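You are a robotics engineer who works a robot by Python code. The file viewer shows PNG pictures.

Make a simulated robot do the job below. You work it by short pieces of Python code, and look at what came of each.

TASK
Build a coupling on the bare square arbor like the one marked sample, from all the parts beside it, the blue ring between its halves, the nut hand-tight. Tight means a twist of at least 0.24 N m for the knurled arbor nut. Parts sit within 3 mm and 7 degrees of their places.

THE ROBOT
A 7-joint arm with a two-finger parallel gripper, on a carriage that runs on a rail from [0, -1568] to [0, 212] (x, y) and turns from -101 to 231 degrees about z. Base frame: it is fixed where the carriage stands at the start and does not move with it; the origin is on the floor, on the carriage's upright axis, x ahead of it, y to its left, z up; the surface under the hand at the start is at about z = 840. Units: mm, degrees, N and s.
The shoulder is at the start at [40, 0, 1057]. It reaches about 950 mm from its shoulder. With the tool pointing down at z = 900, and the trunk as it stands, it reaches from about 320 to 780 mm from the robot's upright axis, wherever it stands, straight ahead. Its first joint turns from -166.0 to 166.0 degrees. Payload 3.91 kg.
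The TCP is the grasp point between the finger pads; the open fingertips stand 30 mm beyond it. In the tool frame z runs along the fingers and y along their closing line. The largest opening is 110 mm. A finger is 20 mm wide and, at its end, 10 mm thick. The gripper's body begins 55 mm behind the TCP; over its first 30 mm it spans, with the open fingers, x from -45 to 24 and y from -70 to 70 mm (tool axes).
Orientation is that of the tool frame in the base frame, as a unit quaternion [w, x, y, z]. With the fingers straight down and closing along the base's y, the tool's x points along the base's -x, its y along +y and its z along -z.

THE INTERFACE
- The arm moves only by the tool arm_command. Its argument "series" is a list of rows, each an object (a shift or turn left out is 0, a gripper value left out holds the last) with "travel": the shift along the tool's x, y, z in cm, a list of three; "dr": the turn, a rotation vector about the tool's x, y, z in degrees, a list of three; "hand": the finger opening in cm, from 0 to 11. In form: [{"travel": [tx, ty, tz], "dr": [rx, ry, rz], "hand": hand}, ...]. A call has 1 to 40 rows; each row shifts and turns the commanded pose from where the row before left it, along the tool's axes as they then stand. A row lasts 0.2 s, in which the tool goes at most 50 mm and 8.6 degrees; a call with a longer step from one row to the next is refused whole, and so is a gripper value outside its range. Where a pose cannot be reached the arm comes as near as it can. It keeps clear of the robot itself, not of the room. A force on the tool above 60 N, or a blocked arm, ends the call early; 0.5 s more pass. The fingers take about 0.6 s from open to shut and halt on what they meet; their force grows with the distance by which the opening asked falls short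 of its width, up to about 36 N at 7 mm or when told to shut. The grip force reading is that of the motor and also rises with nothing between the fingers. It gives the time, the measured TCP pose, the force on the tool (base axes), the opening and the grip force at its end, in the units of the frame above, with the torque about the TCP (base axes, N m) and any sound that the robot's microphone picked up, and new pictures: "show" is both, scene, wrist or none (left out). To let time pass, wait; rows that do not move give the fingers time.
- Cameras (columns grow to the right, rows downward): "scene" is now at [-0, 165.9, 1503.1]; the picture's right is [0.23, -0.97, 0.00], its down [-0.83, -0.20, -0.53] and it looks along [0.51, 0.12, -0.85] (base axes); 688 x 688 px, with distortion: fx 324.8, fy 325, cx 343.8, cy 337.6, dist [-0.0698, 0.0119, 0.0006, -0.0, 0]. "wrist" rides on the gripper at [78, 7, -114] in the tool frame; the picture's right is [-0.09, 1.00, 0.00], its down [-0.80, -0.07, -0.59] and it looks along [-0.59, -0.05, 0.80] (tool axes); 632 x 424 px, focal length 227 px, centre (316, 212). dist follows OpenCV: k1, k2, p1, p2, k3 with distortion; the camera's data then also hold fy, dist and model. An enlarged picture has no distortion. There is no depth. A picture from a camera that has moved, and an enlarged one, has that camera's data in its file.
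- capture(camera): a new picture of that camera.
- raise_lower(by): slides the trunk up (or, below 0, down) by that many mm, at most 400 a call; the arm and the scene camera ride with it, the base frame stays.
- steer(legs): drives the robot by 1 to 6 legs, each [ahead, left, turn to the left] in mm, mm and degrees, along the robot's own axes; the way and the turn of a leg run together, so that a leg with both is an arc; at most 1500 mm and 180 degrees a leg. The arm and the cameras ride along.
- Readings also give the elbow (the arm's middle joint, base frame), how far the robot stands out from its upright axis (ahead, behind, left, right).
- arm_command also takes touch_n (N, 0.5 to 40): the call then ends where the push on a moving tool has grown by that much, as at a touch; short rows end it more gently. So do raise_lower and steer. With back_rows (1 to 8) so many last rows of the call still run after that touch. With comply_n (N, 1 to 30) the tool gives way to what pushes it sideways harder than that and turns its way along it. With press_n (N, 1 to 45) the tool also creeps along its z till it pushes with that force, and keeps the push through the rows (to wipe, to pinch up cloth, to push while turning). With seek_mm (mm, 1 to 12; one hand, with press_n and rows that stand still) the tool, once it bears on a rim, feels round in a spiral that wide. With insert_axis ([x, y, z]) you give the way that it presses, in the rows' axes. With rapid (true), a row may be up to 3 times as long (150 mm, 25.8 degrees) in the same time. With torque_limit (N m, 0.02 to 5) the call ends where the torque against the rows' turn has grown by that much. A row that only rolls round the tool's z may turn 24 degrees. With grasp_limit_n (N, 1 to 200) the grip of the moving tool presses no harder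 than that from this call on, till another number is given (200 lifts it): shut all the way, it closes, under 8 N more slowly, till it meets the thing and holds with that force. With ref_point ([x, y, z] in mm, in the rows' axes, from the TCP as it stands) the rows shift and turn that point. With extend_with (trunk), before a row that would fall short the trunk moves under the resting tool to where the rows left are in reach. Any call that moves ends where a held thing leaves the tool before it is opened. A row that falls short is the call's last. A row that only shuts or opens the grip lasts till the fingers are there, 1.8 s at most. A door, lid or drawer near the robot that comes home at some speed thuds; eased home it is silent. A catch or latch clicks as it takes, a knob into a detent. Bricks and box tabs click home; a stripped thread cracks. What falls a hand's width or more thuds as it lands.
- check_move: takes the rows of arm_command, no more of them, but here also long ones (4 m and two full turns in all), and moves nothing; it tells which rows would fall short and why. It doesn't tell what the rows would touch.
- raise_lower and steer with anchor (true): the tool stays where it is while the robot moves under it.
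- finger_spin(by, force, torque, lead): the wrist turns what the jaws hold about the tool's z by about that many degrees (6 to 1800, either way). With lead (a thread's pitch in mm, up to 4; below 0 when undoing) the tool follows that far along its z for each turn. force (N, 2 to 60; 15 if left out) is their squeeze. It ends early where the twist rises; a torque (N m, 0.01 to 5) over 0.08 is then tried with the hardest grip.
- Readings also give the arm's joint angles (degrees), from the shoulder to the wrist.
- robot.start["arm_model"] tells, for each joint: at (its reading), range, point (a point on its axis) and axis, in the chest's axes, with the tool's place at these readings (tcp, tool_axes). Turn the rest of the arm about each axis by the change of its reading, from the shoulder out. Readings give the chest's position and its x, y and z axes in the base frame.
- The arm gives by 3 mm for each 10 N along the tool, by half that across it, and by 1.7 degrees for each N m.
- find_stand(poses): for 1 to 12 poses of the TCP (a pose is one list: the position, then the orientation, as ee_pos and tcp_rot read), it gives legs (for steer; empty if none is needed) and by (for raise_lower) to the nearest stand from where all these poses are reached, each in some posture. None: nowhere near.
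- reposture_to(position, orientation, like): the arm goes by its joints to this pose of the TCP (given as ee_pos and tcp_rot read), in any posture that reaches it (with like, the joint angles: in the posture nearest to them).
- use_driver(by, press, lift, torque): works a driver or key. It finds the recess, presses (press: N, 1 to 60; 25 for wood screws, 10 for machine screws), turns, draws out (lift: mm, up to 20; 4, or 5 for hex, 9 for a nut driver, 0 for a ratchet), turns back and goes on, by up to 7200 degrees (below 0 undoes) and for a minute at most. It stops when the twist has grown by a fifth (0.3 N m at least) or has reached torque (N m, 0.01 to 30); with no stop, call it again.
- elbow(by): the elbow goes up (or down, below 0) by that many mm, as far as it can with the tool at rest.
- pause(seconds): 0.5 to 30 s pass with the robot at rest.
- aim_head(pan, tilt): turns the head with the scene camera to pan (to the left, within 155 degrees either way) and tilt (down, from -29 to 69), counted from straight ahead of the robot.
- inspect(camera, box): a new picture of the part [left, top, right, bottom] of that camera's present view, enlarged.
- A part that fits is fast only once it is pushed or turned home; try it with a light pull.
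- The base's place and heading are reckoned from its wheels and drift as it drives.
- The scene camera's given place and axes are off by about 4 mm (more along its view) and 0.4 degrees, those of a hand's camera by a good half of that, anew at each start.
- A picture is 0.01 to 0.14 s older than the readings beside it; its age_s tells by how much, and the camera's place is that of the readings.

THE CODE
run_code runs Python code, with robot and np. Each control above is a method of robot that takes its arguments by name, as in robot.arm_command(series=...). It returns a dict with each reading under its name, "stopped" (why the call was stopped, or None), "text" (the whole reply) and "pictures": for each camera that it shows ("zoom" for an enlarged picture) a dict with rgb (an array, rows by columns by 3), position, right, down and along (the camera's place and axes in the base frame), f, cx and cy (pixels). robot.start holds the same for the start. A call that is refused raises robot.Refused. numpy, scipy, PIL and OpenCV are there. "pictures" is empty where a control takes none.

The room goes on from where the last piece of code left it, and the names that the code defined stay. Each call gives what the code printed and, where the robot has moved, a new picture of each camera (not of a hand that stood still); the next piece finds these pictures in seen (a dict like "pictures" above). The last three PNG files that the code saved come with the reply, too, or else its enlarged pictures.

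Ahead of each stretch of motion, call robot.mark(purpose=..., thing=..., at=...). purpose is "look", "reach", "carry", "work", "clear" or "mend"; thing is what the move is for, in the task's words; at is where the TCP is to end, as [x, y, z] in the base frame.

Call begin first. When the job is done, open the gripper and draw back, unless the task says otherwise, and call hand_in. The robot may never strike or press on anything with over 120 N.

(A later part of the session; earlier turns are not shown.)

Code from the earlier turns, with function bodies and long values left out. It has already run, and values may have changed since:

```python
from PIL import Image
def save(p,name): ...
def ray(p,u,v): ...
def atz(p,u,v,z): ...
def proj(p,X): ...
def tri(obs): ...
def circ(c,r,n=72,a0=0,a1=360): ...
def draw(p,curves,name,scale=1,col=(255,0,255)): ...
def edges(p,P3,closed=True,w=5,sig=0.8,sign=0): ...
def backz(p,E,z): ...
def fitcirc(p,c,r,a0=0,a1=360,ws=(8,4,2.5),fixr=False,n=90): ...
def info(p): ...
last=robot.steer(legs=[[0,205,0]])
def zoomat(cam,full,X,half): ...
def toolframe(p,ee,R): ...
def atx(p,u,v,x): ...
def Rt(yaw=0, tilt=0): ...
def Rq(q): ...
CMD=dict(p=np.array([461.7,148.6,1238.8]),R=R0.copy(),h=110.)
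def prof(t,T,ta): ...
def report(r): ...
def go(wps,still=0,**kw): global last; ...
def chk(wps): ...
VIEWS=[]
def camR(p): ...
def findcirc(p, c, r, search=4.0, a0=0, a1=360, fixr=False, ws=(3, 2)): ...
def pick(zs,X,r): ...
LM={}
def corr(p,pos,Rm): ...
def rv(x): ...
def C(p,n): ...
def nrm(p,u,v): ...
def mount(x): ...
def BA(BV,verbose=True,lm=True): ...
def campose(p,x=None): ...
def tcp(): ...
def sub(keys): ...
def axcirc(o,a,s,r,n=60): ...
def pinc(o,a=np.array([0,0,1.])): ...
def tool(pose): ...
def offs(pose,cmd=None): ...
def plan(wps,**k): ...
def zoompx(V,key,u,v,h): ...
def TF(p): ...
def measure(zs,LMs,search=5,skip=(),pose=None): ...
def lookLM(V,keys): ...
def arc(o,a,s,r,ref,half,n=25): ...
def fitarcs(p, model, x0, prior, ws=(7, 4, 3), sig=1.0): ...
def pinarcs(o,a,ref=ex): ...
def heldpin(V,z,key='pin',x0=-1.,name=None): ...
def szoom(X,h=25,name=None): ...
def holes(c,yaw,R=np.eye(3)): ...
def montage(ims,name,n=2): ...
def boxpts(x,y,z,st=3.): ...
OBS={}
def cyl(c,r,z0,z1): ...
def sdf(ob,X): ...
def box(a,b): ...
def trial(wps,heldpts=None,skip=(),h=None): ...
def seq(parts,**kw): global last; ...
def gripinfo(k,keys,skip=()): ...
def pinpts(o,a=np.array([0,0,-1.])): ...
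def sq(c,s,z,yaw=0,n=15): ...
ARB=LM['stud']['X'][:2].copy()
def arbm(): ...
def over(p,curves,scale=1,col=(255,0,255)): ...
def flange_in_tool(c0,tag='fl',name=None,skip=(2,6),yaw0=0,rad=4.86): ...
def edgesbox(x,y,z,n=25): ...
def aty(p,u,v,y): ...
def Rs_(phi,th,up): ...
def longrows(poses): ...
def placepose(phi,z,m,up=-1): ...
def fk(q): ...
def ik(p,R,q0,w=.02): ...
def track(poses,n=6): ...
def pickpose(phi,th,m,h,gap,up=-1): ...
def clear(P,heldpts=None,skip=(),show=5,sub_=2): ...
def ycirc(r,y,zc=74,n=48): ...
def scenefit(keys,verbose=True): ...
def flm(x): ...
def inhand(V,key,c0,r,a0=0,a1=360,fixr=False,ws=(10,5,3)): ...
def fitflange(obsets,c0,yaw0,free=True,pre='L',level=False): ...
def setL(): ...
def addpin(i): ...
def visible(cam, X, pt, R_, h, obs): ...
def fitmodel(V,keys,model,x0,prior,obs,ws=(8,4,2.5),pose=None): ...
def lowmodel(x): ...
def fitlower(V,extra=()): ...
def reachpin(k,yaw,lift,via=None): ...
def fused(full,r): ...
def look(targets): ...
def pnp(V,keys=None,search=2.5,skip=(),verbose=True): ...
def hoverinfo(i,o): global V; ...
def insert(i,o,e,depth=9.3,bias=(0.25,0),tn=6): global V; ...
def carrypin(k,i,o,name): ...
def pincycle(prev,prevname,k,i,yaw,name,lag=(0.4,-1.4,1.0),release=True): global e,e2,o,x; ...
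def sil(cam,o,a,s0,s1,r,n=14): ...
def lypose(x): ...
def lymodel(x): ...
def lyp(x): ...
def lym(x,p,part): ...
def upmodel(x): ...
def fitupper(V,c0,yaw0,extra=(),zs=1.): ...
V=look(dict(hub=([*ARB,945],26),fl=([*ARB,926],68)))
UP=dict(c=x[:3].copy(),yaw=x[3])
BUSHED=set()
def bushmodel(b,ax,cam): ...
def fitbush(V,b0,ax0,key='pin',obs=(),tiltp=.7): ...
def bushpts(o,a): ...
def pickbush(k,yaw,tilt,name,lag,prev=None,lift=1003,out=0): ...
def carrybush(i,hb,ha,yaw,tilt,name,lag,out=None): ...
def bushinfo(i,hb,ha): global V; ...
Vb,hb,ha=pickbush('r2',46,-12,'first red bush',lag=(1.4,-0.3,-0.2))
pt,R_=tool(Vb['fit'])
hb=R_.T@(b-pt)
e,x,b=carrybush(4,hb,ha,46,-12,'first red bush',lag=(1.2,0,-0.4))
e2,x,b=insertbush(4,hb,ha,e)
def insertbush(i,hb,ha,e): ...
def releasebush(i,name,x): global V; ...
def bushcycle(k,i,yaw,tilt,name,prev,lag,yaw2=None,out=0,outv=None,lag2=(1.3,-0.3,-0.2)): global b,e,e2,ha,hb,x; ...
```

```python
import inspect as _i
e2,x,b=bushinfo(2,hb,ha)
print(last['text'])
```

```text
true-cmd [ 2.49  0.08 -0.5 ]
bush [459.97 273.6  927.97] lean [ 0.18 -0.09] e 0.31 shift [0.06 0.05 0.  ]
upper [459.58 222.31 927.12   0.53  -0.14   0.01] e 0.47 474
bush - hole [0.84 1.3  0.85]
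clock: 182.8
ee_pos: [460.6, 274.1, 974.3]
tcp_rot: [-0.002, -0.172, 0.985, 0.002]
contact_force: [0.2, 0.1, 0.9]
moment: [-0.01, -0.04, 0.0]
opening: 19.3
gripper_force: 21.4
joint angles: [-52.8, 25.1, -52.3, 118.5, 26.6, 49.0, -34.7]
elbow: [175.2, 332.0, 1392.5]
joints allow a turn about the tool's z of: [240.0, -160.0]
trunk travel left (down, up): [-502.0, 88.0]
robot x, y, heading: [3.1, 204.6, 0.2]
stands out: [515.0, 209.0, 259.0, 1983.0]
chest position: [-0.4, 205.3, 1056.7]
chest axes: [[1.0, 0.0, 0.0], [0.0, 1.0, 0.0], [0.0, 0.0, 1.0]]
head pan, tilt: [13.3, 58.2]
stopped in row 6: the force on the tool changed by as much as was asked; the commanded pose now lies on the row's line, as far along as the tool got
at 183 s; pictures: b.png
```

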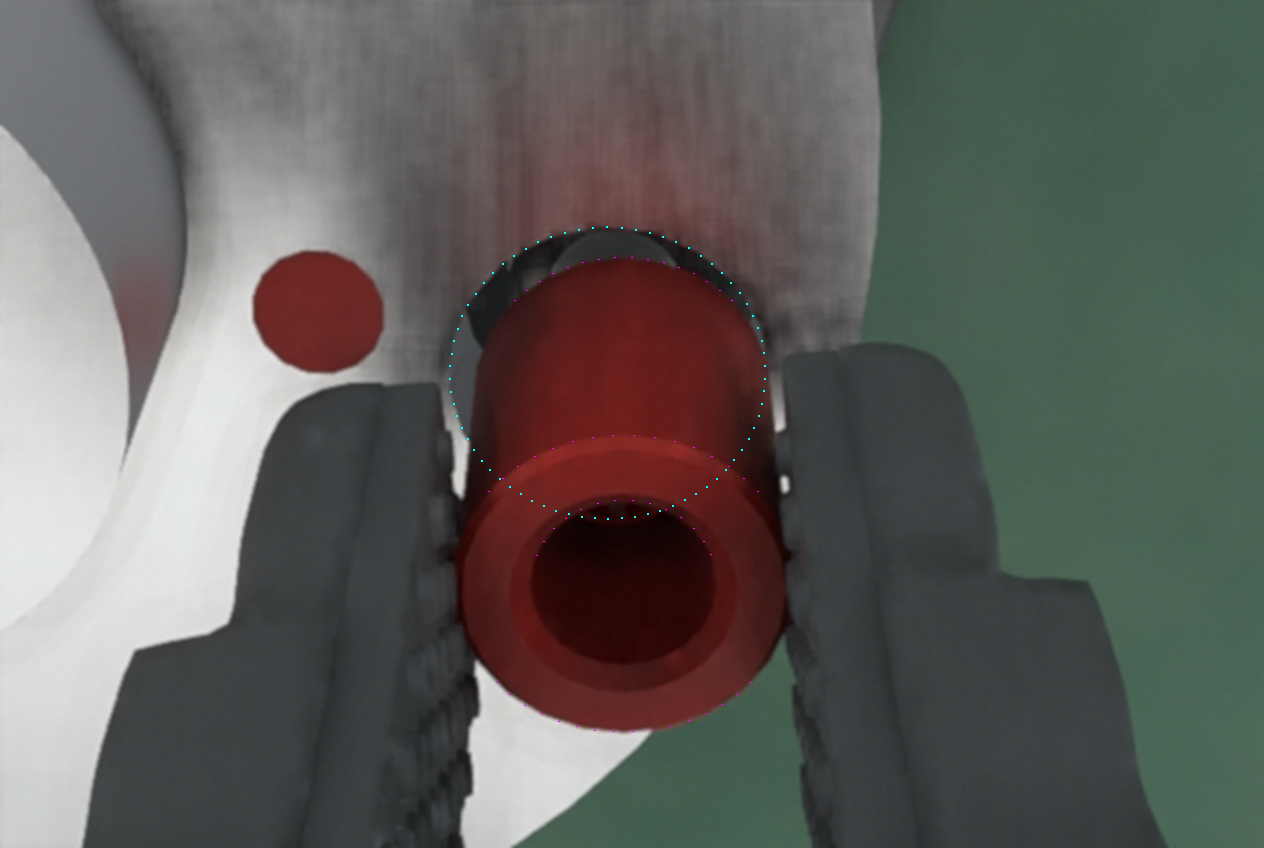

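```python
robot.mark(purpose='carry',thing='second red bush',at=(CMD['p']+[-.9,-1.3,-15]).tolist())
p1=CMD['p']+[-.9,-1.3,0]
seq([[dict(p=p1,v=10,ta=.15),dict(p=p1+[0,0,-14.9],v=18,ta=.2,ov=.0)]],touch_n=6)
e2,x,b=bushinfo(2,hb,ha)
```

```text
t 184.6 ee [458.8, 272.6, 959.0] d [ 2.07  0.5  -0.4 ] dR [ 0.19  0.27 -0.19] F [0.4, 1.1, 0.1] M [0.0, -0.01, 0.0] open 19.3 21.9 q [-51.3, 26.4, -50.5, 119.6, 28.2, 46.8, -36.1]  
  > joints allow a turn about the tool's z of: [240.0, -220.0]
true-cmd [ 1.88  0.71 -1.38]
bush [458.15 272.87 912.2 ] lean [ 0.81 -0.03] e 0.24 shift [-0.25 -0.    0.  ]
upper [459.56 222.32 927.16   0.53  -0.11   0.01] e 0.52 456
bush - hole [ -0.94   0.55 -14.96]
at 185 s; pictures: scene, wrist, b.png
```

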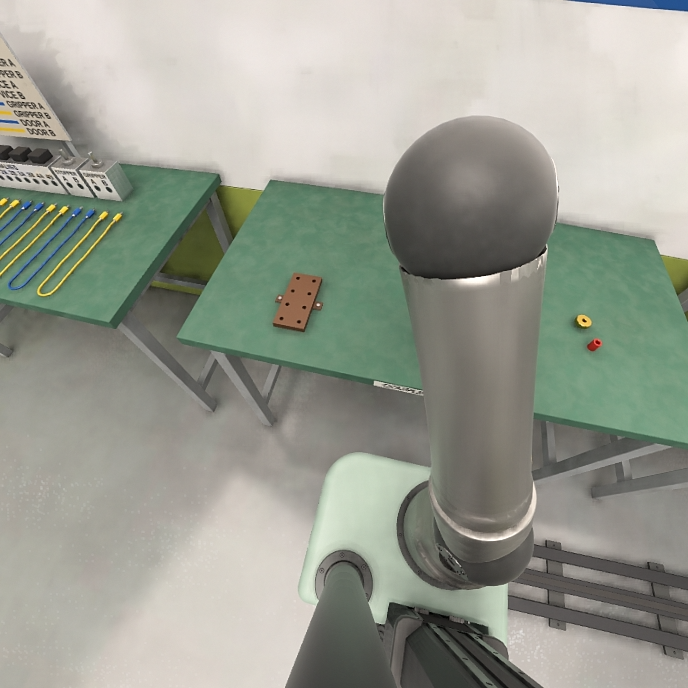

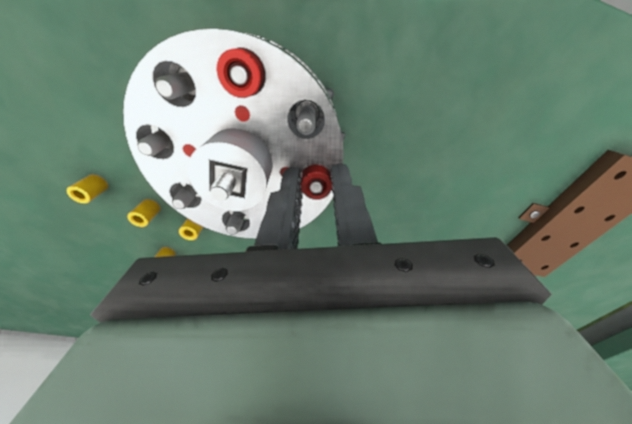

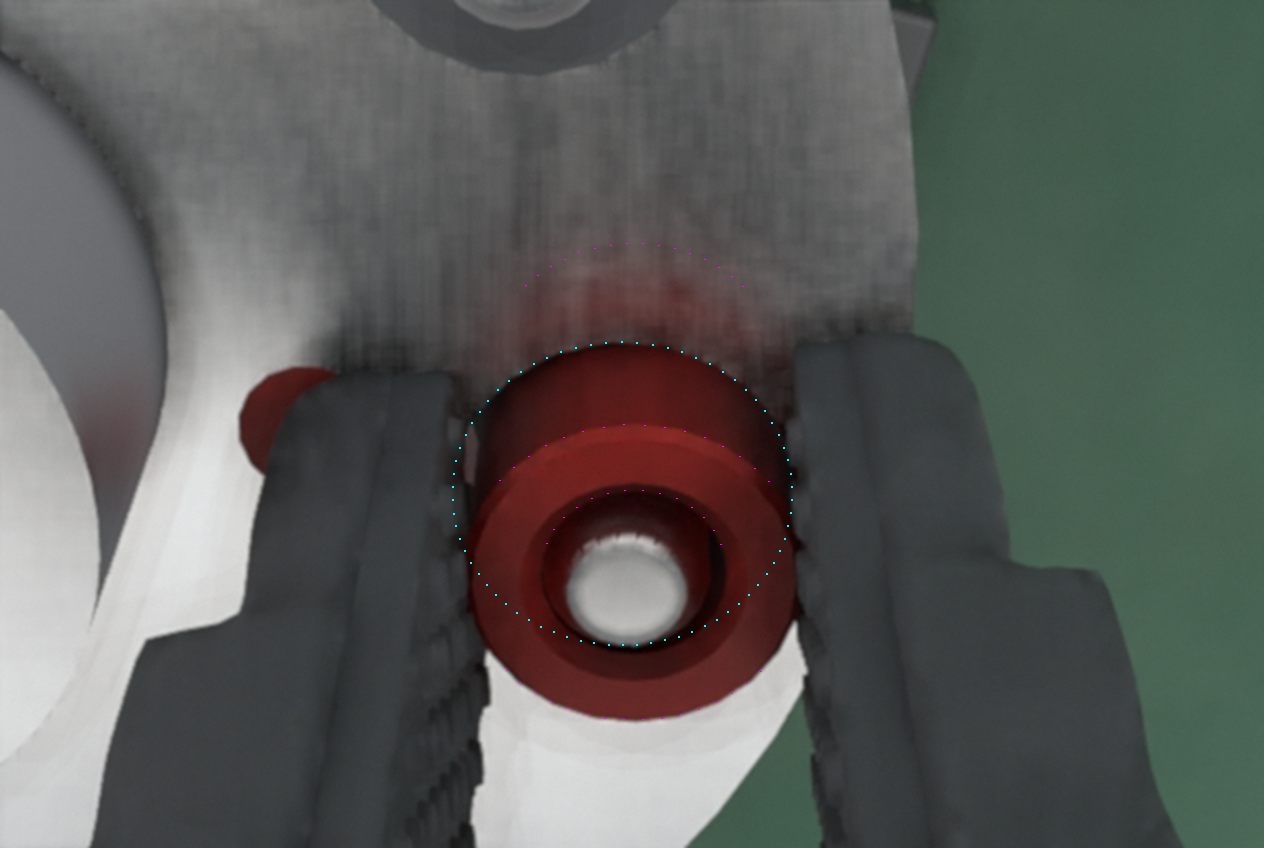

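```python
releasebush(2,'second red bush',x)
def insertbush(i,hb,ha,e):
    R=CMD['R'];low=min((R@(np.array([sx*10,0,30])-hb))[2] for sx in(-1,1))
    zend=max(912.6,927.55+1.9-low)-927.55
    def down(e,z,g):
        d=offs(V['fit'])[0];lat=-e[:2]*g
        p1=CMD['p']+[lat[0],lat[1],-.3 if e[2]<5 else -2];tot=e[2]-z
        wp=[dict(p=p1,v=20,ta=.15),dict(p=[p1[0],p1[1],CMD['p'][2]-tot],v=22,ta=.2,ov=.05)]
        rows,P=plan(wp);P=[(a_+d,b_,25) for a_,b_,c_ in P]
        assert clear(P,skip=['in%d'%i,'upper2'],show=2)>2
        seq([wp],touch_n=6)
        return bushinfo(i,hb,ha)
    e,x,b=down(e,2.6,.8)
    if last['stopped'] or np.linalg.norm(e[:2])>2.5: return e,x,b
    return down(e,zend+.3,.95)
bushcycle('r4',6,-10,0,'third red bush',2,(0.8,0.3,-0.3))
```

```text
t 185.4 ee [458.7, 272.5, 959.0] d [ 1.97  0.4  -0.4 ] dR [ 0.19  0.27 -0.19] F [0.2, 0.4, 0.0] M [-0.02, 0.04, -0.06] open 25.5 0.1 q [-51.3, 26.4, -50.5, 119.6, 28.2, 46.8, -36.1]  
  > mean force: [0.18, 0.19, -0.32]
  > joints allow a turn about the tool's z of: [240.0, -220.0]
clearance [(('finger', 'stud'), 6.7), (('finger', 'uhub2'), 11.5), (('finger', 'table'), 16.8)]
clearance [(('finger', 'in2'), 1.6)]
clearance [(('finger', 'stud'), -0.2)]
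clearance [(('finger', 'r4'), 5.9)]
clearance [(('finger', 'stud'), 11.5), (('finger', 'table'), 16.8), (('finger', 'uhub2'), 22.4)]
clearance [(('finger', 'in2'), 1.6)]
clearance [(('finger', 'in2'), 1.6)]
clearance [(('finger', 'r4'), 5.9)]
t 190.2 ee [512.3, -137.2, 885.8] d [ 1.22  0.31 -1.15] dR [ 0.34 -0.03 -0.33] F [1.0, -0.2, 0.6] M [0.02, -0.02, 0.01] open 19.2 24.9 q [6.6, 53.9, -46.4, 88.0, 43.9, 57.9, -55.4]  
  > mean force: [0.2, 0.19, -0.18]
  > joints allow a turn about the tool's z of: [240.0, -180.0]
pnp {} corr [0. 0. 0. 0. 0. 0.] 
  true-cmd [ 0.87 -0.4  -2.21] [ 0.47  0.2  -0.3 ]
bush foot in tool (expected) [-0.02  0.35 44.64]
bush [ 511.74 -137.68  840.1 ] lean [ 0.19 -0.04] e 0.28 shift [-0.08 -0.13  0.  ]
clearance [(('finger', 'uhub2'), 10.1), (('held', 'upper2'), 16.1), (('held', 'uhub2'), 18.7)]
t 193.6 ee [462.0, 172.5, 988.0] d [ 3.21 -0.25 -0.34] dR [ 0.34 -0.03 -0.33] F [0.5, 0.1, 0.0] M [0.04, 0.01, 0.02] open 19.2 24.8 q [-46.8, 27.5, -62.6, 118.3, 31.4, 52.8, -22.9]  
  > joints allow a turn about the tool's z of: [230.0, -170.0]
true-cmd [ 2.87 -0.78 -1.2 ]
bush [461.52 172.18 942.5 ] lean [ 0.18 -0.02] e 0.36 shift [ 0.   -0.01  0.  ]
upper [459.5  222.35 927.33   0.53  -0.03  -0.03] e 0.41 460
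bush - hole [ 1.55 -0.17 15.17]
clearance [(('finger', 'uhub2'), 5.5), (('finger', 'in7'), 16.9)]
t 195.1 ee [458.4, 172.2, 974.8] d [ 0.85 -0.69 -0.97] dR [ 0.34 -0.03 -0.33] F [-0.1, 0.1, -0.1] M [0.01, 0.02, -0.01] open 19.2 24.8 q [-45.9, 28.1, -61.3, 119.5, 32.5, 51.1, -23.9]  
  > joints allow a turn about the tool's z of: [230.0, -170.0]
true-cmd [ 1.2  -0.49 -0.78]
bush [458.53 172.57 930.35] lean [0.22 0.03] e 0.54 shift [-0.04 -0.04  0.  ]
upper [459.6  222.38 927.16   0.56  -0.02   0.  ] e 0.38 426
bush - hole [-1.56  0.18  3.2 ]
clearance [(('finger', 'uhub2'), 5.4), (('finger', 'stud'), 16.2)]
t 196.5 ee [460.8, 173.2, 974.2] d [1.77 0.48 0.19] dR [ 0.34 -0.03 -0.33] F [0.4, 0.6, 2.9] M [0.04, -0.05, 0.0] open 19.2 24.2 q [-45.3, 28.5, -60.6, 119.3, 32.9, 50.9, -24.0] STOP stopped in row 4: the force on the tool changed by as much as was asked; the commanded pose now lies on the row's line, as far along as the tool got
  > joints allow a turn about the tool's z of: [230.0, -170.0]
  > stopped in row 4: the force on the tool changed by as much as was asked; the commanded pose now lies on the row's line, as far along as the tool got
true-cmd [ 2.18 -0.09 -1.48]
bush [461.21 172.84 927.89] lean [-0.26 -0.15] e 0.41 shift [0.16 0.05 0.  ]
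upper [459.67 222.43 926.97   0.6   -0.02   0.06] e 0.41 443
bush - hole [1.02 0.41 0.92]
at 196 s; pictures: scene, wrist, c.png, a.png, b.png
```

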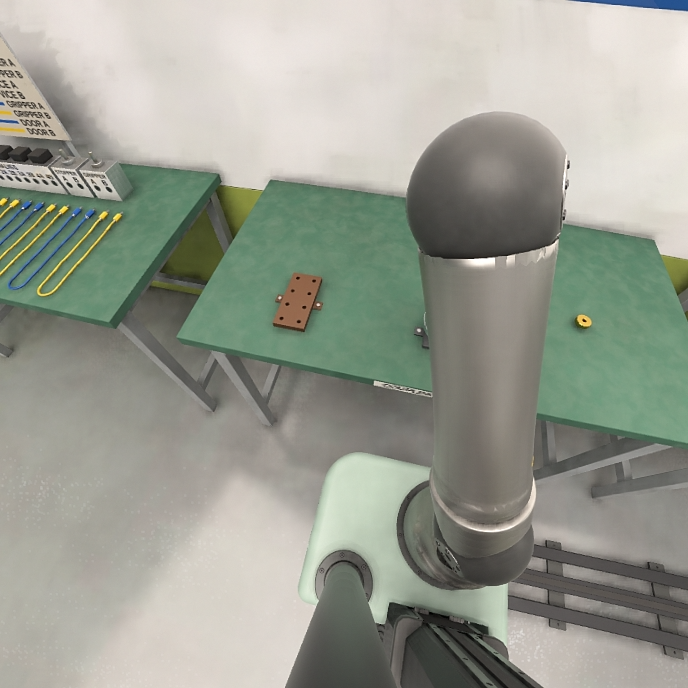

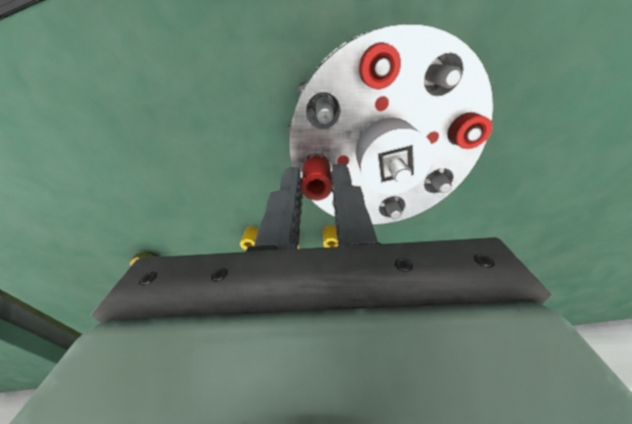

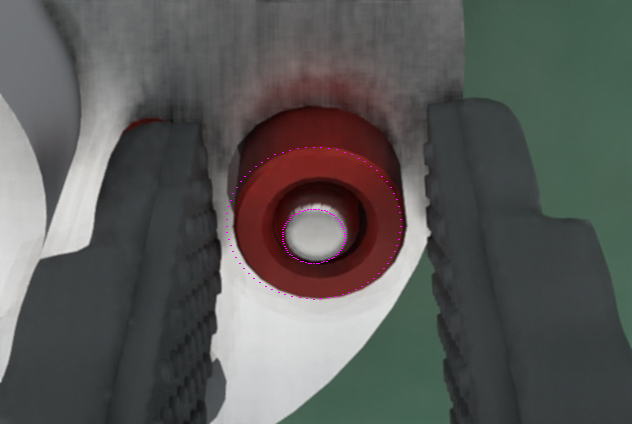

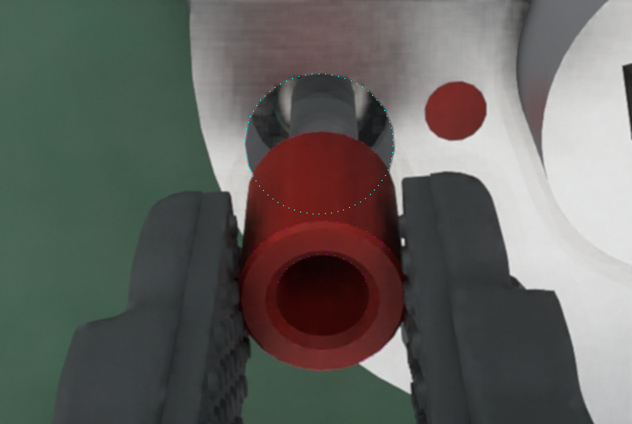

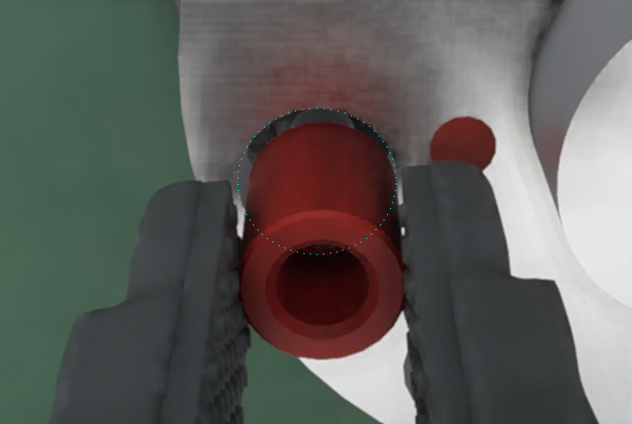

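```python
p1=CMD['p']+[-.65,-.3,0]
seq([[dict(p=p1,v=10,ta=.15),dict(p=p1+[0,0,-14.5],v=18,ta=.2,ov=.0)]],touch_n=7)
e2,x,b=bushinfo(6,hb,ha)
```

```text
t 198.2 ee [460.7, 172.6, 957.4] d [ 2.32  0.18 -2.11] dR [ 0.34 -0.03 -0.33] F [-0.7, 0.4, 0.4] M [0.0, 0.02, 0.01] open 19.5 21.8 q [-43.6, 29.8, -58.6, 120.1, 34.6, 49.0, -25.4]  
  > joints allow a turn about the tool's z of: [230.0, -170.0]
true-cmd [ 2.35  0.26 -1.92]
bush [460.41 172.82 912.96] lean [ 0.29 -0.01] e 0.29 shift [-0.14 -0.01  0.  ]
upper [459.67 222.43 927.06   0.49  -0.11   0.04] e 0.46 426
bush - hole [  0.31   0.38 -14.1 ]
at 198 s; pictures: scene, wrist, b.png
```

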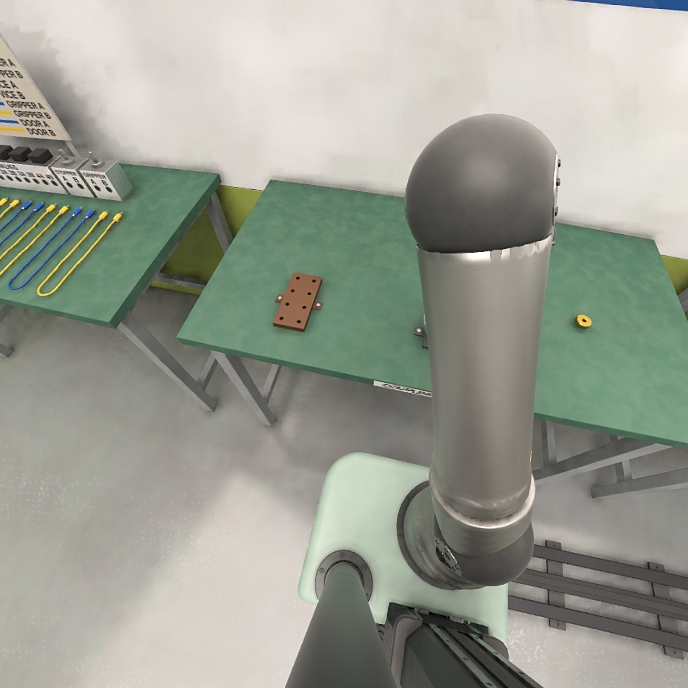

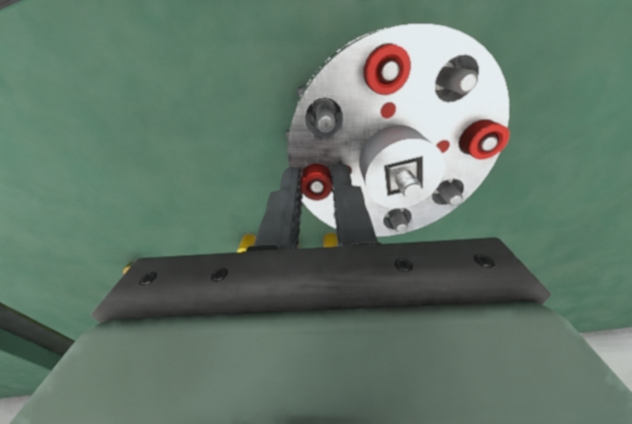

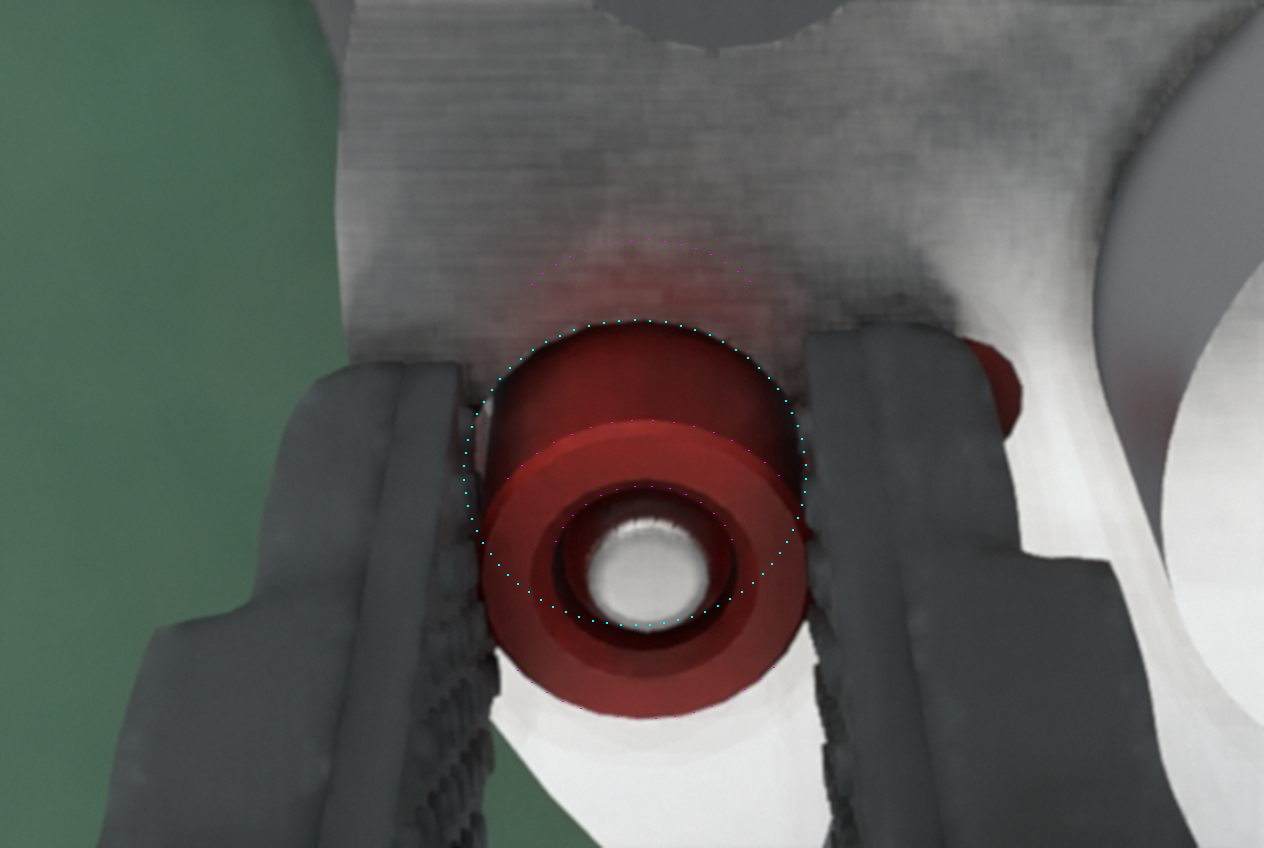

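```python
prev=None
for V_ in VIEWS[-60:]:
    if 'fit' not in V_: continue
    c=V_['cmd'];d,dr=offs(V_['fit'],c);R=c['R'];yaw=np.degrees(np.arctan2(-R[0,1],R[1,1]))
    if prev is not None and np.allclose(prev,c['p']): continue
    print(V_['r']['clock'],c['p'].round(1),'yaw %.0f'%yaw,'step',(c['p']-prev).round(1) if prev is not None else '','d',d,'ee-cmd',np.array(V_['r']['ee_pos'])-c['p'],'F',V_['r']['contact_force'],'S' if V_['r']['stopped'] else '')
    prev=c['p'].copy()
```

```text
11.0 [465.6 460.7 929.2] yaw 30 step  d [ 0.06 -1.09  1.13] ee-cmd [ 0.02 -0.63  1.92] F [-0.1, -0.1, -1.0] 
13.3 [467.  461.4 916.1] yaw 30 step [  1.4   0.7 -13.1] d [-0.87 -0.29 -1.47] ee-cmd [0. 0. 0.] F [0.8, -0.5, -0.6] S
17.7 [458.7 539.4 890.7] yaw 16 step [ -8.3  78.  -25.4] d [ 1.02 -0.61  0.51] ee-cmd [0.82 0.79 0.7 ] F [-0.6, -0.1, 0.3] 
20.4 [495.  366.  927.3] yaw 16 step [  36.3 -173.4   36.6] d [0.06 0.48 1.08] ee-cmd [-0.16  0.97  1.75] F [0.2, 0.5, -0.4] 
22.0 [495.3 365.1 913.8] yaw 16 step [  0.3  -0.9 -13.5] d [ 0.91 -0.    1.55] ee-cmd [ 1.04 -0.53  1.35] F [-0.5, 1.8, 0.0] 
25.0 [480.6 413.7 942.2] yaw 16 step [-14.7  48.6  28.4] d [ 1.33 -0.07  1.78] ee-cmd [ 1.4  -0.04  1.6 ] F [0.3, 0.2, -0.2] 
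27.8 [479.9 413.3 912.7] yaw 16 step [ -0.7  -0.5 -29.5] d [0.8  0.19 0.59] ee-cmd [0.8  0.03 0.  ] F [0.0, 0.1, -0.7] 
33.4 [479.9 413.3 921.7] yaw 16 step [0. 0. 9.] d [ 0.59 -0.47  1.5 ] ee-cmd [ 1.3  -0.17  1.4 ] F [0.3, 0.9, 0.8] 
38.4 [479.9 413.3 933.2] yaw 16 step [ 0.   0.  11.5] d [-0.06 -0.18  0.93] ee-cmd [-1.8   0.23  1.2 ] F [0.6, -0.3, 0.3] 
66.3 [531.3 -16.2 905. ] yaw 45 step [  51.4 -429.4  -28.2] d [-0.47 -0.33 -0.  ] ee-cmd [0.26 0.16 0.1 ] F [0.7, -0.4, 0.0] 
68.8 [531.5 -15.8 871.3] yaw 45 step [  0.2   0.4 -33.7] d [ 0.83 -0.31  0.79] ee-cmd [ 1.2 -1.3  1.2] F [-0.6, -0.7, -0.1] 
72.1 [460.3 223.2 986.1] yaw 45 step [-71.2 239.  114.8] d [ 0.86 -0.2   1.01] ee-cmd [ 0.7  -0.75  1.  ] F [-0.5, -0.2, -0.3] 
74.9 [459.9 223.1 934.6] yaw 45 step [ -0.4  -0.1 -51.5] d [ 1.6  -0.51  1.87] ee-cmd [ 1.4  -0.95  2.42] F [-0.3, -1.1, 4.9] 
81.1 [384.9 533.9 891.6] yaw 40 step [-75.  310.8 -43. ] d [ 0.38 -1.9   1.56] ee-cmd [-0.6 -2.8  2.9] F [0.8, 0.7, -0.6] 
84.8 [423.  186.8 958.8] yaw 40 step [  38.1 -347.1   67.2] d [ 1.5  -0.59 -0.52] ee-cmd [ 0.45 -1.45  0.24] F [-0.4, 0.2, -0.4] 
86.4 [422.3 187.5 947.8] yaw 40 step [ -0.7   0.7 -11. ] d [ 1.64 -0.13  0.15] ee-cmd [2.2  0.2  0.24] F [0.0, -0.1, -0.6] 
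91.7 [369.2 584.8 891.5] yaw 40 step [-53.1 397.3 -56.3] d [ 1.33 -0.66  1.24] ee-cmd [-0.   0.   2.1] F [0.2, 0.5, -0.7] 
95.4 [409.5 223.6 960.1] yaw 40 step [  40.3 -361.2   68.6] d [ 0.89 -0.51  0.01] ee-cmd [ 2.05 -1.04 -0.04] F [-0.2, -0.8, 0.2] 
97.0 [409.6 224.  946.3] yaw 40 step [  0.1   0.3 -13.8] d [ 1.29 -0.64  0.33] ee-cmd [ 2.21 -0.09  0.66] F [-0.4, -0.1, -0.9] 
103.1 [413.3 703.8 891.3] yaw 40 step [  3.7 479.8 -55. ] d [ 1.53 -2.46  0.87] ee-cmd [ 1.23 -1.85  1.6 ] F [-0.3, 0.1, 0.5] 
108.3 [493.1 187.  959.6] yaw 40 step [  79.8 -516.8   68.3] d [ 1.03 -2.07  0.99] ee-cmd [ 1.14 -0.7   1.28] F [0.8, 0.1, -0.5] 
110.0 [493.  188.3 944.9] yaw 40 step [ -0.    1.3 -14.8] d [ 0.97 -1.32  0.64] ee-cmd [ 0.68 -1.83  0.24] F [0.1, 0.2, 0.3] 
115.7 [495.8 653.4 891.6] yaw 40 step [  2.8 465.  -53.3] d [ 0.77 -1.49 -0.53] ee-cmd [ 0.93 -0.78 -0.2 ] F [0.8, -0.2, 0.9] 
120.0 [508.1 223.6 958.1] yaw 40 step [  12.3 -429.7   66.5] d [ 2.57 -1.48 -0.39] ee-cmd [ 2.   -1.04  0.28] F [0.4, -1.2, -0.3] 
121.7 [507.  223.9 944.9] yaw 40 step [ -1.1   0.3 -13.2] d [ 1.98 -1.33 -0.42] ee-cmd [ 1.75 -1.55  0.77] F [1.0, -0.5, 0.5] 
126.8 [679.5 523.1 892.5] yaw 40 step [172.6 299.2 -52.4] d [ 1.95 -0.81 -0.59] ee-cmd [ 1.36 -1.12  0.1 ] F [-0.6, -0.2, -0.3] 
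131.3 [493.9 260.2 959.7] yaw 40 step [-185.6 -263.    67.2] d [ 1.45 -1.93  0.18] ee-cmd [ 1.67 -1.26  0.33] F [-0.8, -0.4, 0.6] 
133.7 [494.3 260.7 945.3] yaw 40 step [  0.3   0.5 -14.4] d [ 0.77 -1.64  0.02] ee-cmd [ 0.04 -1.38  0.52] F [0.0, 0.2, -0.6] 
139.5 [621.8 536.3 888.7] yaw 156 step [127.6 275.6 -56.6] d [ 0.93 -1.   -0.8 ] ee-cmd [ 1.46  0.44 -0.72] F [0.5, 0.2, 0.3] 
141.8 [622.8 537.4 873.2] yaw 157 step [  0.9   1.2 -15.5] d [ 0.73 -0.87 -0.42] ee-cmd [-0.08 -1.44  0.09] F [0.5, -0.6, 0.0] 
146.9 [409.6 282.8 949. ] yaw 118 step [-213.1 -254.7   75.8] d [ 1.16 -0.1  -0.96] ee-cmd [ 0.96  0.14 -0.3 ] F [-0.6, -0.1, -0.4] 
148.7 [409.6 282.9 935.3] yaw 118 step [  0.    0.1 -13.7] d [ 1.27 -0.21  0.12] ee-cmd [1.66 0.59 1.3 ] F [0.9, -0.5, -0.7] 
154.0 [667.9 373.8 918. ] yaw 42 step [258.2  90.9 -17.3] d [-0.32 -2.12 -0.76] ee-cmd [ 0.02 -0.71  0.2 ] F [0.1, 0.0, -0.2] 
155.9 [669.3 374.9 889.5] yaw 42 step [  1.4   1.1 -28.5] d [-0.18 -1.27 -1.67] ee-cmd [-0.6  -0.83 -0.36] F [0.3, 0.5, 0.0] 
159.7 [ 459.4  223.7 1017.4] yaw 35 step [-209.9 -151.2  127.9] d [ 0.92  0.04 -0.32] ee-cmd [ 0.96 -0.34 -0.18] F [0.1, 0.8, -5.8] 
163.5 [459.3 222.9 960.9] yaw 35 step [ -0.1  -0.8 -56.5] d [ 1.55 -0.02 -0.74] ee-cmd [1.06 0.36 0.  ] F [-0.4, -0.9, -2.8] S
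164.9 [458.2 223.  960.9] yaw 35 step [-1.1  0.1  0. ] d [ 1.76  0.11 -0.51] ee-cmd [ 1.86 -0.49 -1.4 ] F [-1.0, 0.0, -0.1] 
168.9 [390.  151.3 887. ] yaw 46 step [-68.2 -71.7 -73.9] d [ 0.63  0.76 -1.3 ] ee-cmd [ 0.37  1.28 -0.49] F [1.0, 0.0, 0.5] 
171.1 [404.  217.6 989.5] yaw 46 step [ 14.   66.3 102.5] d [1.39 0.68 0.08] ee-cmd [ 1.36  0.26 -0.17] F [-0.5, 0.0, 0.6] 
173.2 [404.2 216.8 960.5] yaw 46 step [  0.2  -0.9 -28.9] d [ 1.26 -0.54 -0.7 ] ee-cmd [ 1.4  -0.76 -0.23] F [1.1, -0.2, 0.1] 
177.6 [421.   33.5 887. ] yaw 20 step [  16.8 -183.2  -73.6] d [ 0.37  0.48 -1.02] ee-cmd [ 0.02  1.18 -0.25] F [0.5, 1.5, -0.5] 
181.1 [457.4 272.6 989.5] yaw 20 step [ 36.5 239.1 102.6] d [ 1.91 -1.12 -0.95] ee-cmd [ 1.55 -0.71 -0.93] F [0.0, -0.3, 0.7] 
182.8 [457.6 273.4 974.3] yaw 20 step [  0.2   0.8 -15.2] d [ 2.49  0.08 -0.5 ] ee-cmd [2.97 0.7  0.  ] F [0.2, 0.1, 0.9] S
184.6 [456.7 272.1 959.4] yaw 20 step [ -0.9  -1.3 -14.9] d [ 1.88  0.71 -1.38] ee-cmd [ 2.07  0.5  -0.4 ] F [0.4, 1.1, 0.1] 
190.2 [ 511.1 -137.5  887. ] yaw -10 step [  54.3 -409.6  -72.5] d [ 0.87 -0.4  -2.21] ee-cmd [ 1.22  0.31 -1.15] F [1.0, -0.2, 0.6] 
193.6 [458.8 172.8 988.3] yaw -10 step [-52.3 310.3 101.4] d [ 2.87 -0.78 -1.2 ] ee-cmd [ 3.21 -0.25 -0.34] F [0.5, 0.1, 0.0] 
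195.1 [457.5 172.9 975.8] yaw -10 step [ -1.2   0.1 -12.6] d [ 1.2  -0.49 -0.78] ee-cmd [ 0.85 -0.69 -0.97] F [-0.1, 0.1, -0.1] 
196.5 [459.  172.7 974. ] yaw -10 step [ 1.5 -0.2 -1.8] d [ 2.18 -0.09 -1.48] ee-cmd [1.77 0.48 0.19] F [0.4, 0.6, 2.9] S
198.2 [458.4 172.4 959.5] yaw -10 step [ -0.6  -0.3 -14.5] d [ 2.35  0.26 -1.92] ee-cmd [ 2.32  0.18 -2.11] F [-0.7, 0.4, 0.4] 
at 198 s; pictures: none, as the robot has not moved
```

```python
releasebush(6,'third red bush',x)
DBAR=np.array([1.9,-.3])
def insertbush(i,hb,ha,e):
    R=CMD['R'];low=min((R@(np.array([sx*10,0,30])-hb))[2] for sx in(-1,1))
    zend=max(912.6,927.55+1.9-low)-927.55+.4
    for n in range(2):
        d=offs(V['fit'])[0];lat=-(e[:2]-.6*(d[:2]-DBAR)) if n==0 else -.7*e[:2]
        p1=CMD['p']+[lat[0],lat[1],-3 if n==0 else 0];tot=e[2]-zend
        wp=[dict(p=p1,v=24 if n==0 else 10,ta=.15),dict(p=[p1[0],p1[1],CMD['p'][2]-tot],v=22,ta=.2,ov=.1 if n==0 else 0)]
        rows,P=plan(wp);P=[(a_+d,b_,25) for a_,b_,c_ in P]
        assert clear(P,skip=['in%d'%i,'upper2'],show=2)>2
        seq([wp],touch_n=6)
        e,x,b=bushinfo(i,hb,ha)
        if not(last['stopped'] and -.5<e[2]<1.8 and .5<np.linalg.norm(e[:2])<2.2): break
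    return e,x,b
X=LM['r1']['X'];u=np.r_[X[:2]-ARB,0];u/=np.linalg.norm(u);print(X,u)
Vb,hb,ha=pickbush('r1',-34,13,'fourth red bush',lag=(1.2,-.2,-.8),prev=6,out=26)
pt,R_=tool(Vb['fit']);b0=pt+R_@hb;b,a,im=fitbush(Vb,b0,R_@ha);im.save('b.png')
```

```text
t 199.5 ee [460.7, 172.6, 957.5] d [ 2.32  0.18 -2.01] dR [ 0.34 -0.03 -0.33] F [-0.1, 0.7, -0.5] M [-0.01, 0.0, -0.01] open 25.3 0.1 q [-43.6, 29.7, -58.6, 120.1, 34.6, 49.0, -25.4]  
  > mean force: [0.06, -0.07, -0.16]
  > joints allow a turn about the tool's z of: [230.0, -170.0]
[520.7  181.16 865.63] [ 0.83 -0.56  0.  ]
clearance [(('finger', 'lower'), 5.2), (('finger', 'base'), 7.2), (('finger', 'upper2'), 10.3)]
clearance [(('finger', 'in6'), 1.9)]
clearance [(('finger', 'in6'), 1.9)]
clearance [(('finger', 'r1'), 5.8)]
t 203.7 ee [527.7, 177.3, 885.4] d [ 2.6  -0.29 -2.08] dR [-0.12  0.14 -0.3 ] F [0.6, 0.6, -0.9] M [0.02, 0.01, 0.0] open 19.3 21.5 q [-30.2, 50.8, -51.3, 101.0, 46.8, 66.4, -7.1]  
  > mean force: [0.06, 0.07, 0.02]
  > joints allow a turn about the tool's z of: [190.0, -250.0]
pnp {} corr [0. 0. 0. 0. 0. 0.] 
  true-cmd [ 1.88 -0.53 -2.81] [ 0.1   0.08 -0.18]
bush foot in tool (expected) [-2.82 -0.16 45.11]
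bush [520.15 181.41 840.1 ] lean [0.06 0.12] e 0.76 shift [-0.64  0.11  0.  ]
at 204 s; pictures: scene, wrist, c.png, b.png
```

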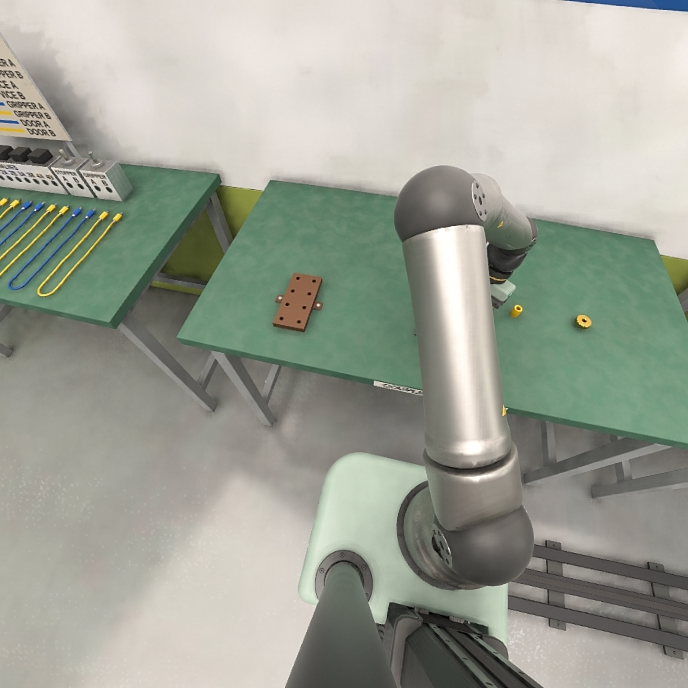

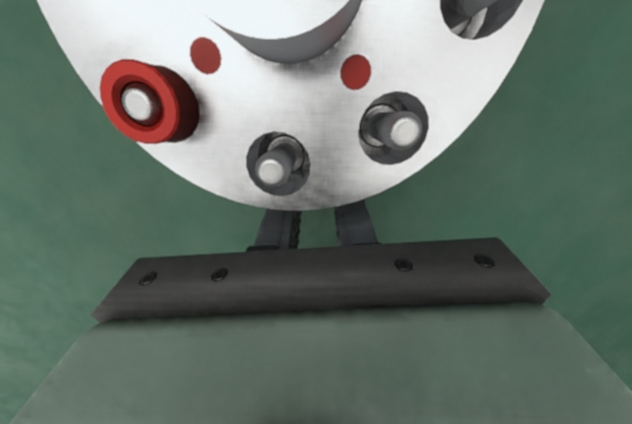

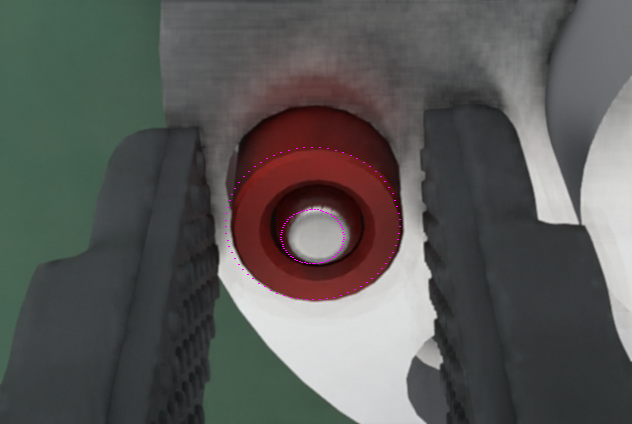

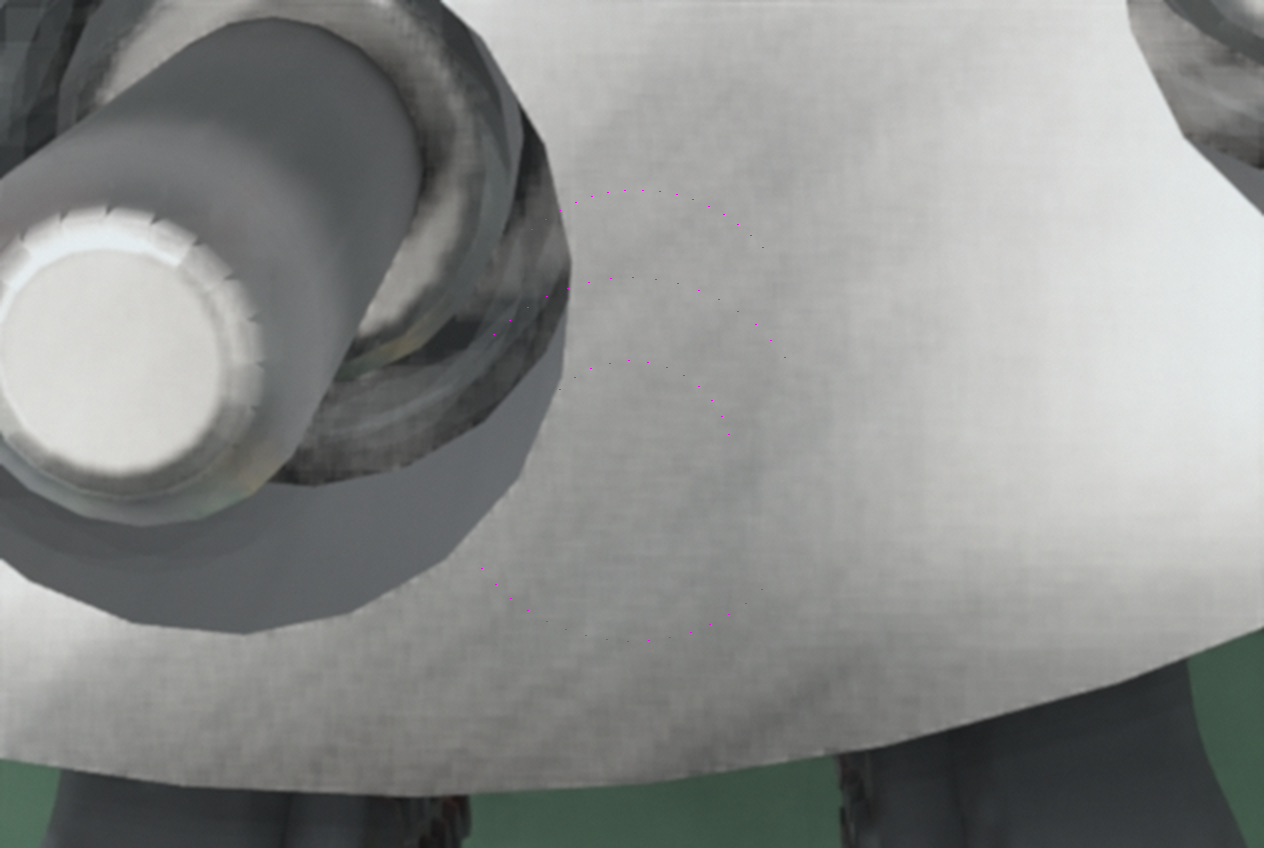

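```python
e,x,b=carrybush(0,hb,ha,-34,13,'fourth red bush',lag=(1.9,-.3,-1.2),out=u*18)
```

```text
clearance [(('held', 'lower'), 12.0), (('held', 'upper2'), 13.6), (('finger', 'lower'), 14.6)]
t 206.2 ee [517.2, 218.6, 986.2] d [ 3.3  -0.43 -3.09] dR [-0.09  0.25 -0.29] F [0.7, 1.0, 0.5] M [0.0, 0.03, -0.04] open 19.3 21.5 q [-39.9, 40.7, -58.6, 100.6, 39.5, 74.9, 1.8]  
  > joints allow a turn about the tool's z of: [190.0, -200.0]
true-cmd [ 1.93 -1.11 -2.44]
bush [509.68 222.09 942.29] lean [-0.03  0.03] e 0.25 shift [ 0.1  -0.11  0.  ]
upper [459.48 222.37 926.8    0.5   -0.06   0.14] e 0.45 418
bush - hole [ 0.2  -0.72 15.49]
at 206 s; pictures: scene, wrist, b.png
```

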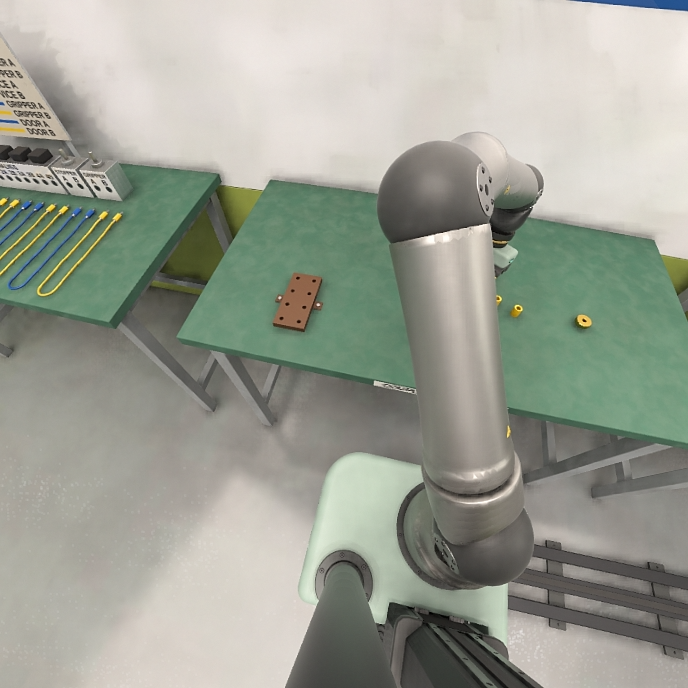

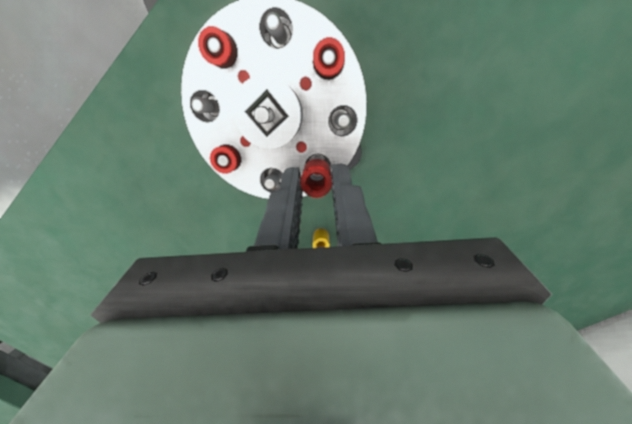

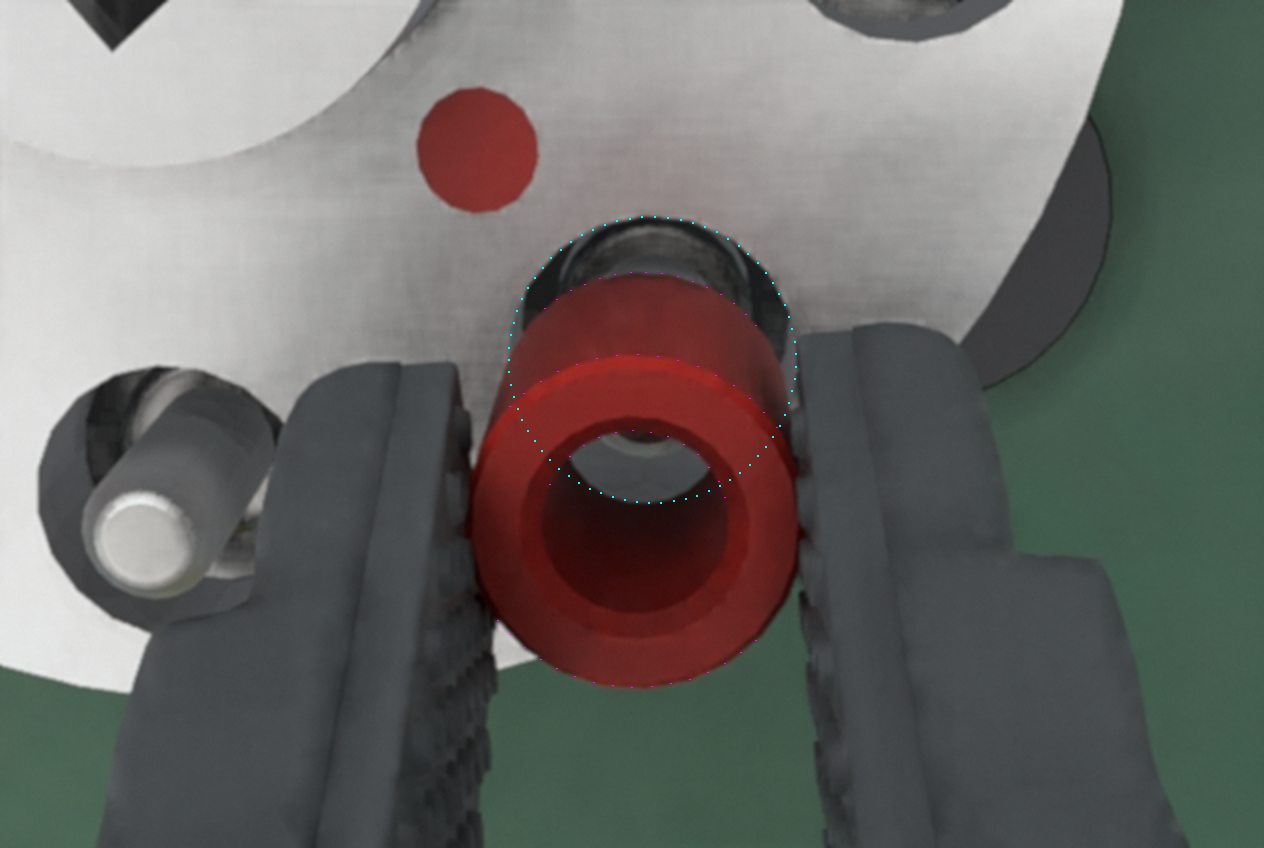

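```python
pt,R_=tool(V['fit']);hb=R_.T@(b-pt)
DBAR=np.array([1.9,-.6])
e2,x,b=insertbush(0,hb,ha,e)
```

```text
clearance [(('finger', 'in7'), 9.1), (('finger', 'uhub2'), 11.9)]
t 208.3 ee [515.7, 218.7, 963.0] d [ 1.98 -0.74  0.01] dR [-0.09  0.25 -0.29] F [-0.6, 0.3, -0.1] M [-0.02, 0.0, 0.02] open 19.3 21.8 q [-38.8, 42.5, -56.5, 101.7, 41.2, 72.3, 0.7]  
  > joints allow a turn about the tool's z of: [190.0, -260.0]
true-cmd [ 2.76 -0.48 -1.11]
bush [510.32 222.11 917.32] lean [0.01 2.2 ] e 0.32 shift [-0.01 -1.    0.  ]
upper [459.59 222.49 927.19   0.67  -0.07   0.08] e 0.48 402
bush - hole [ 0.73 -0.97 -9.87]
at 208 s; pictures: scene, wrist, b.png
```

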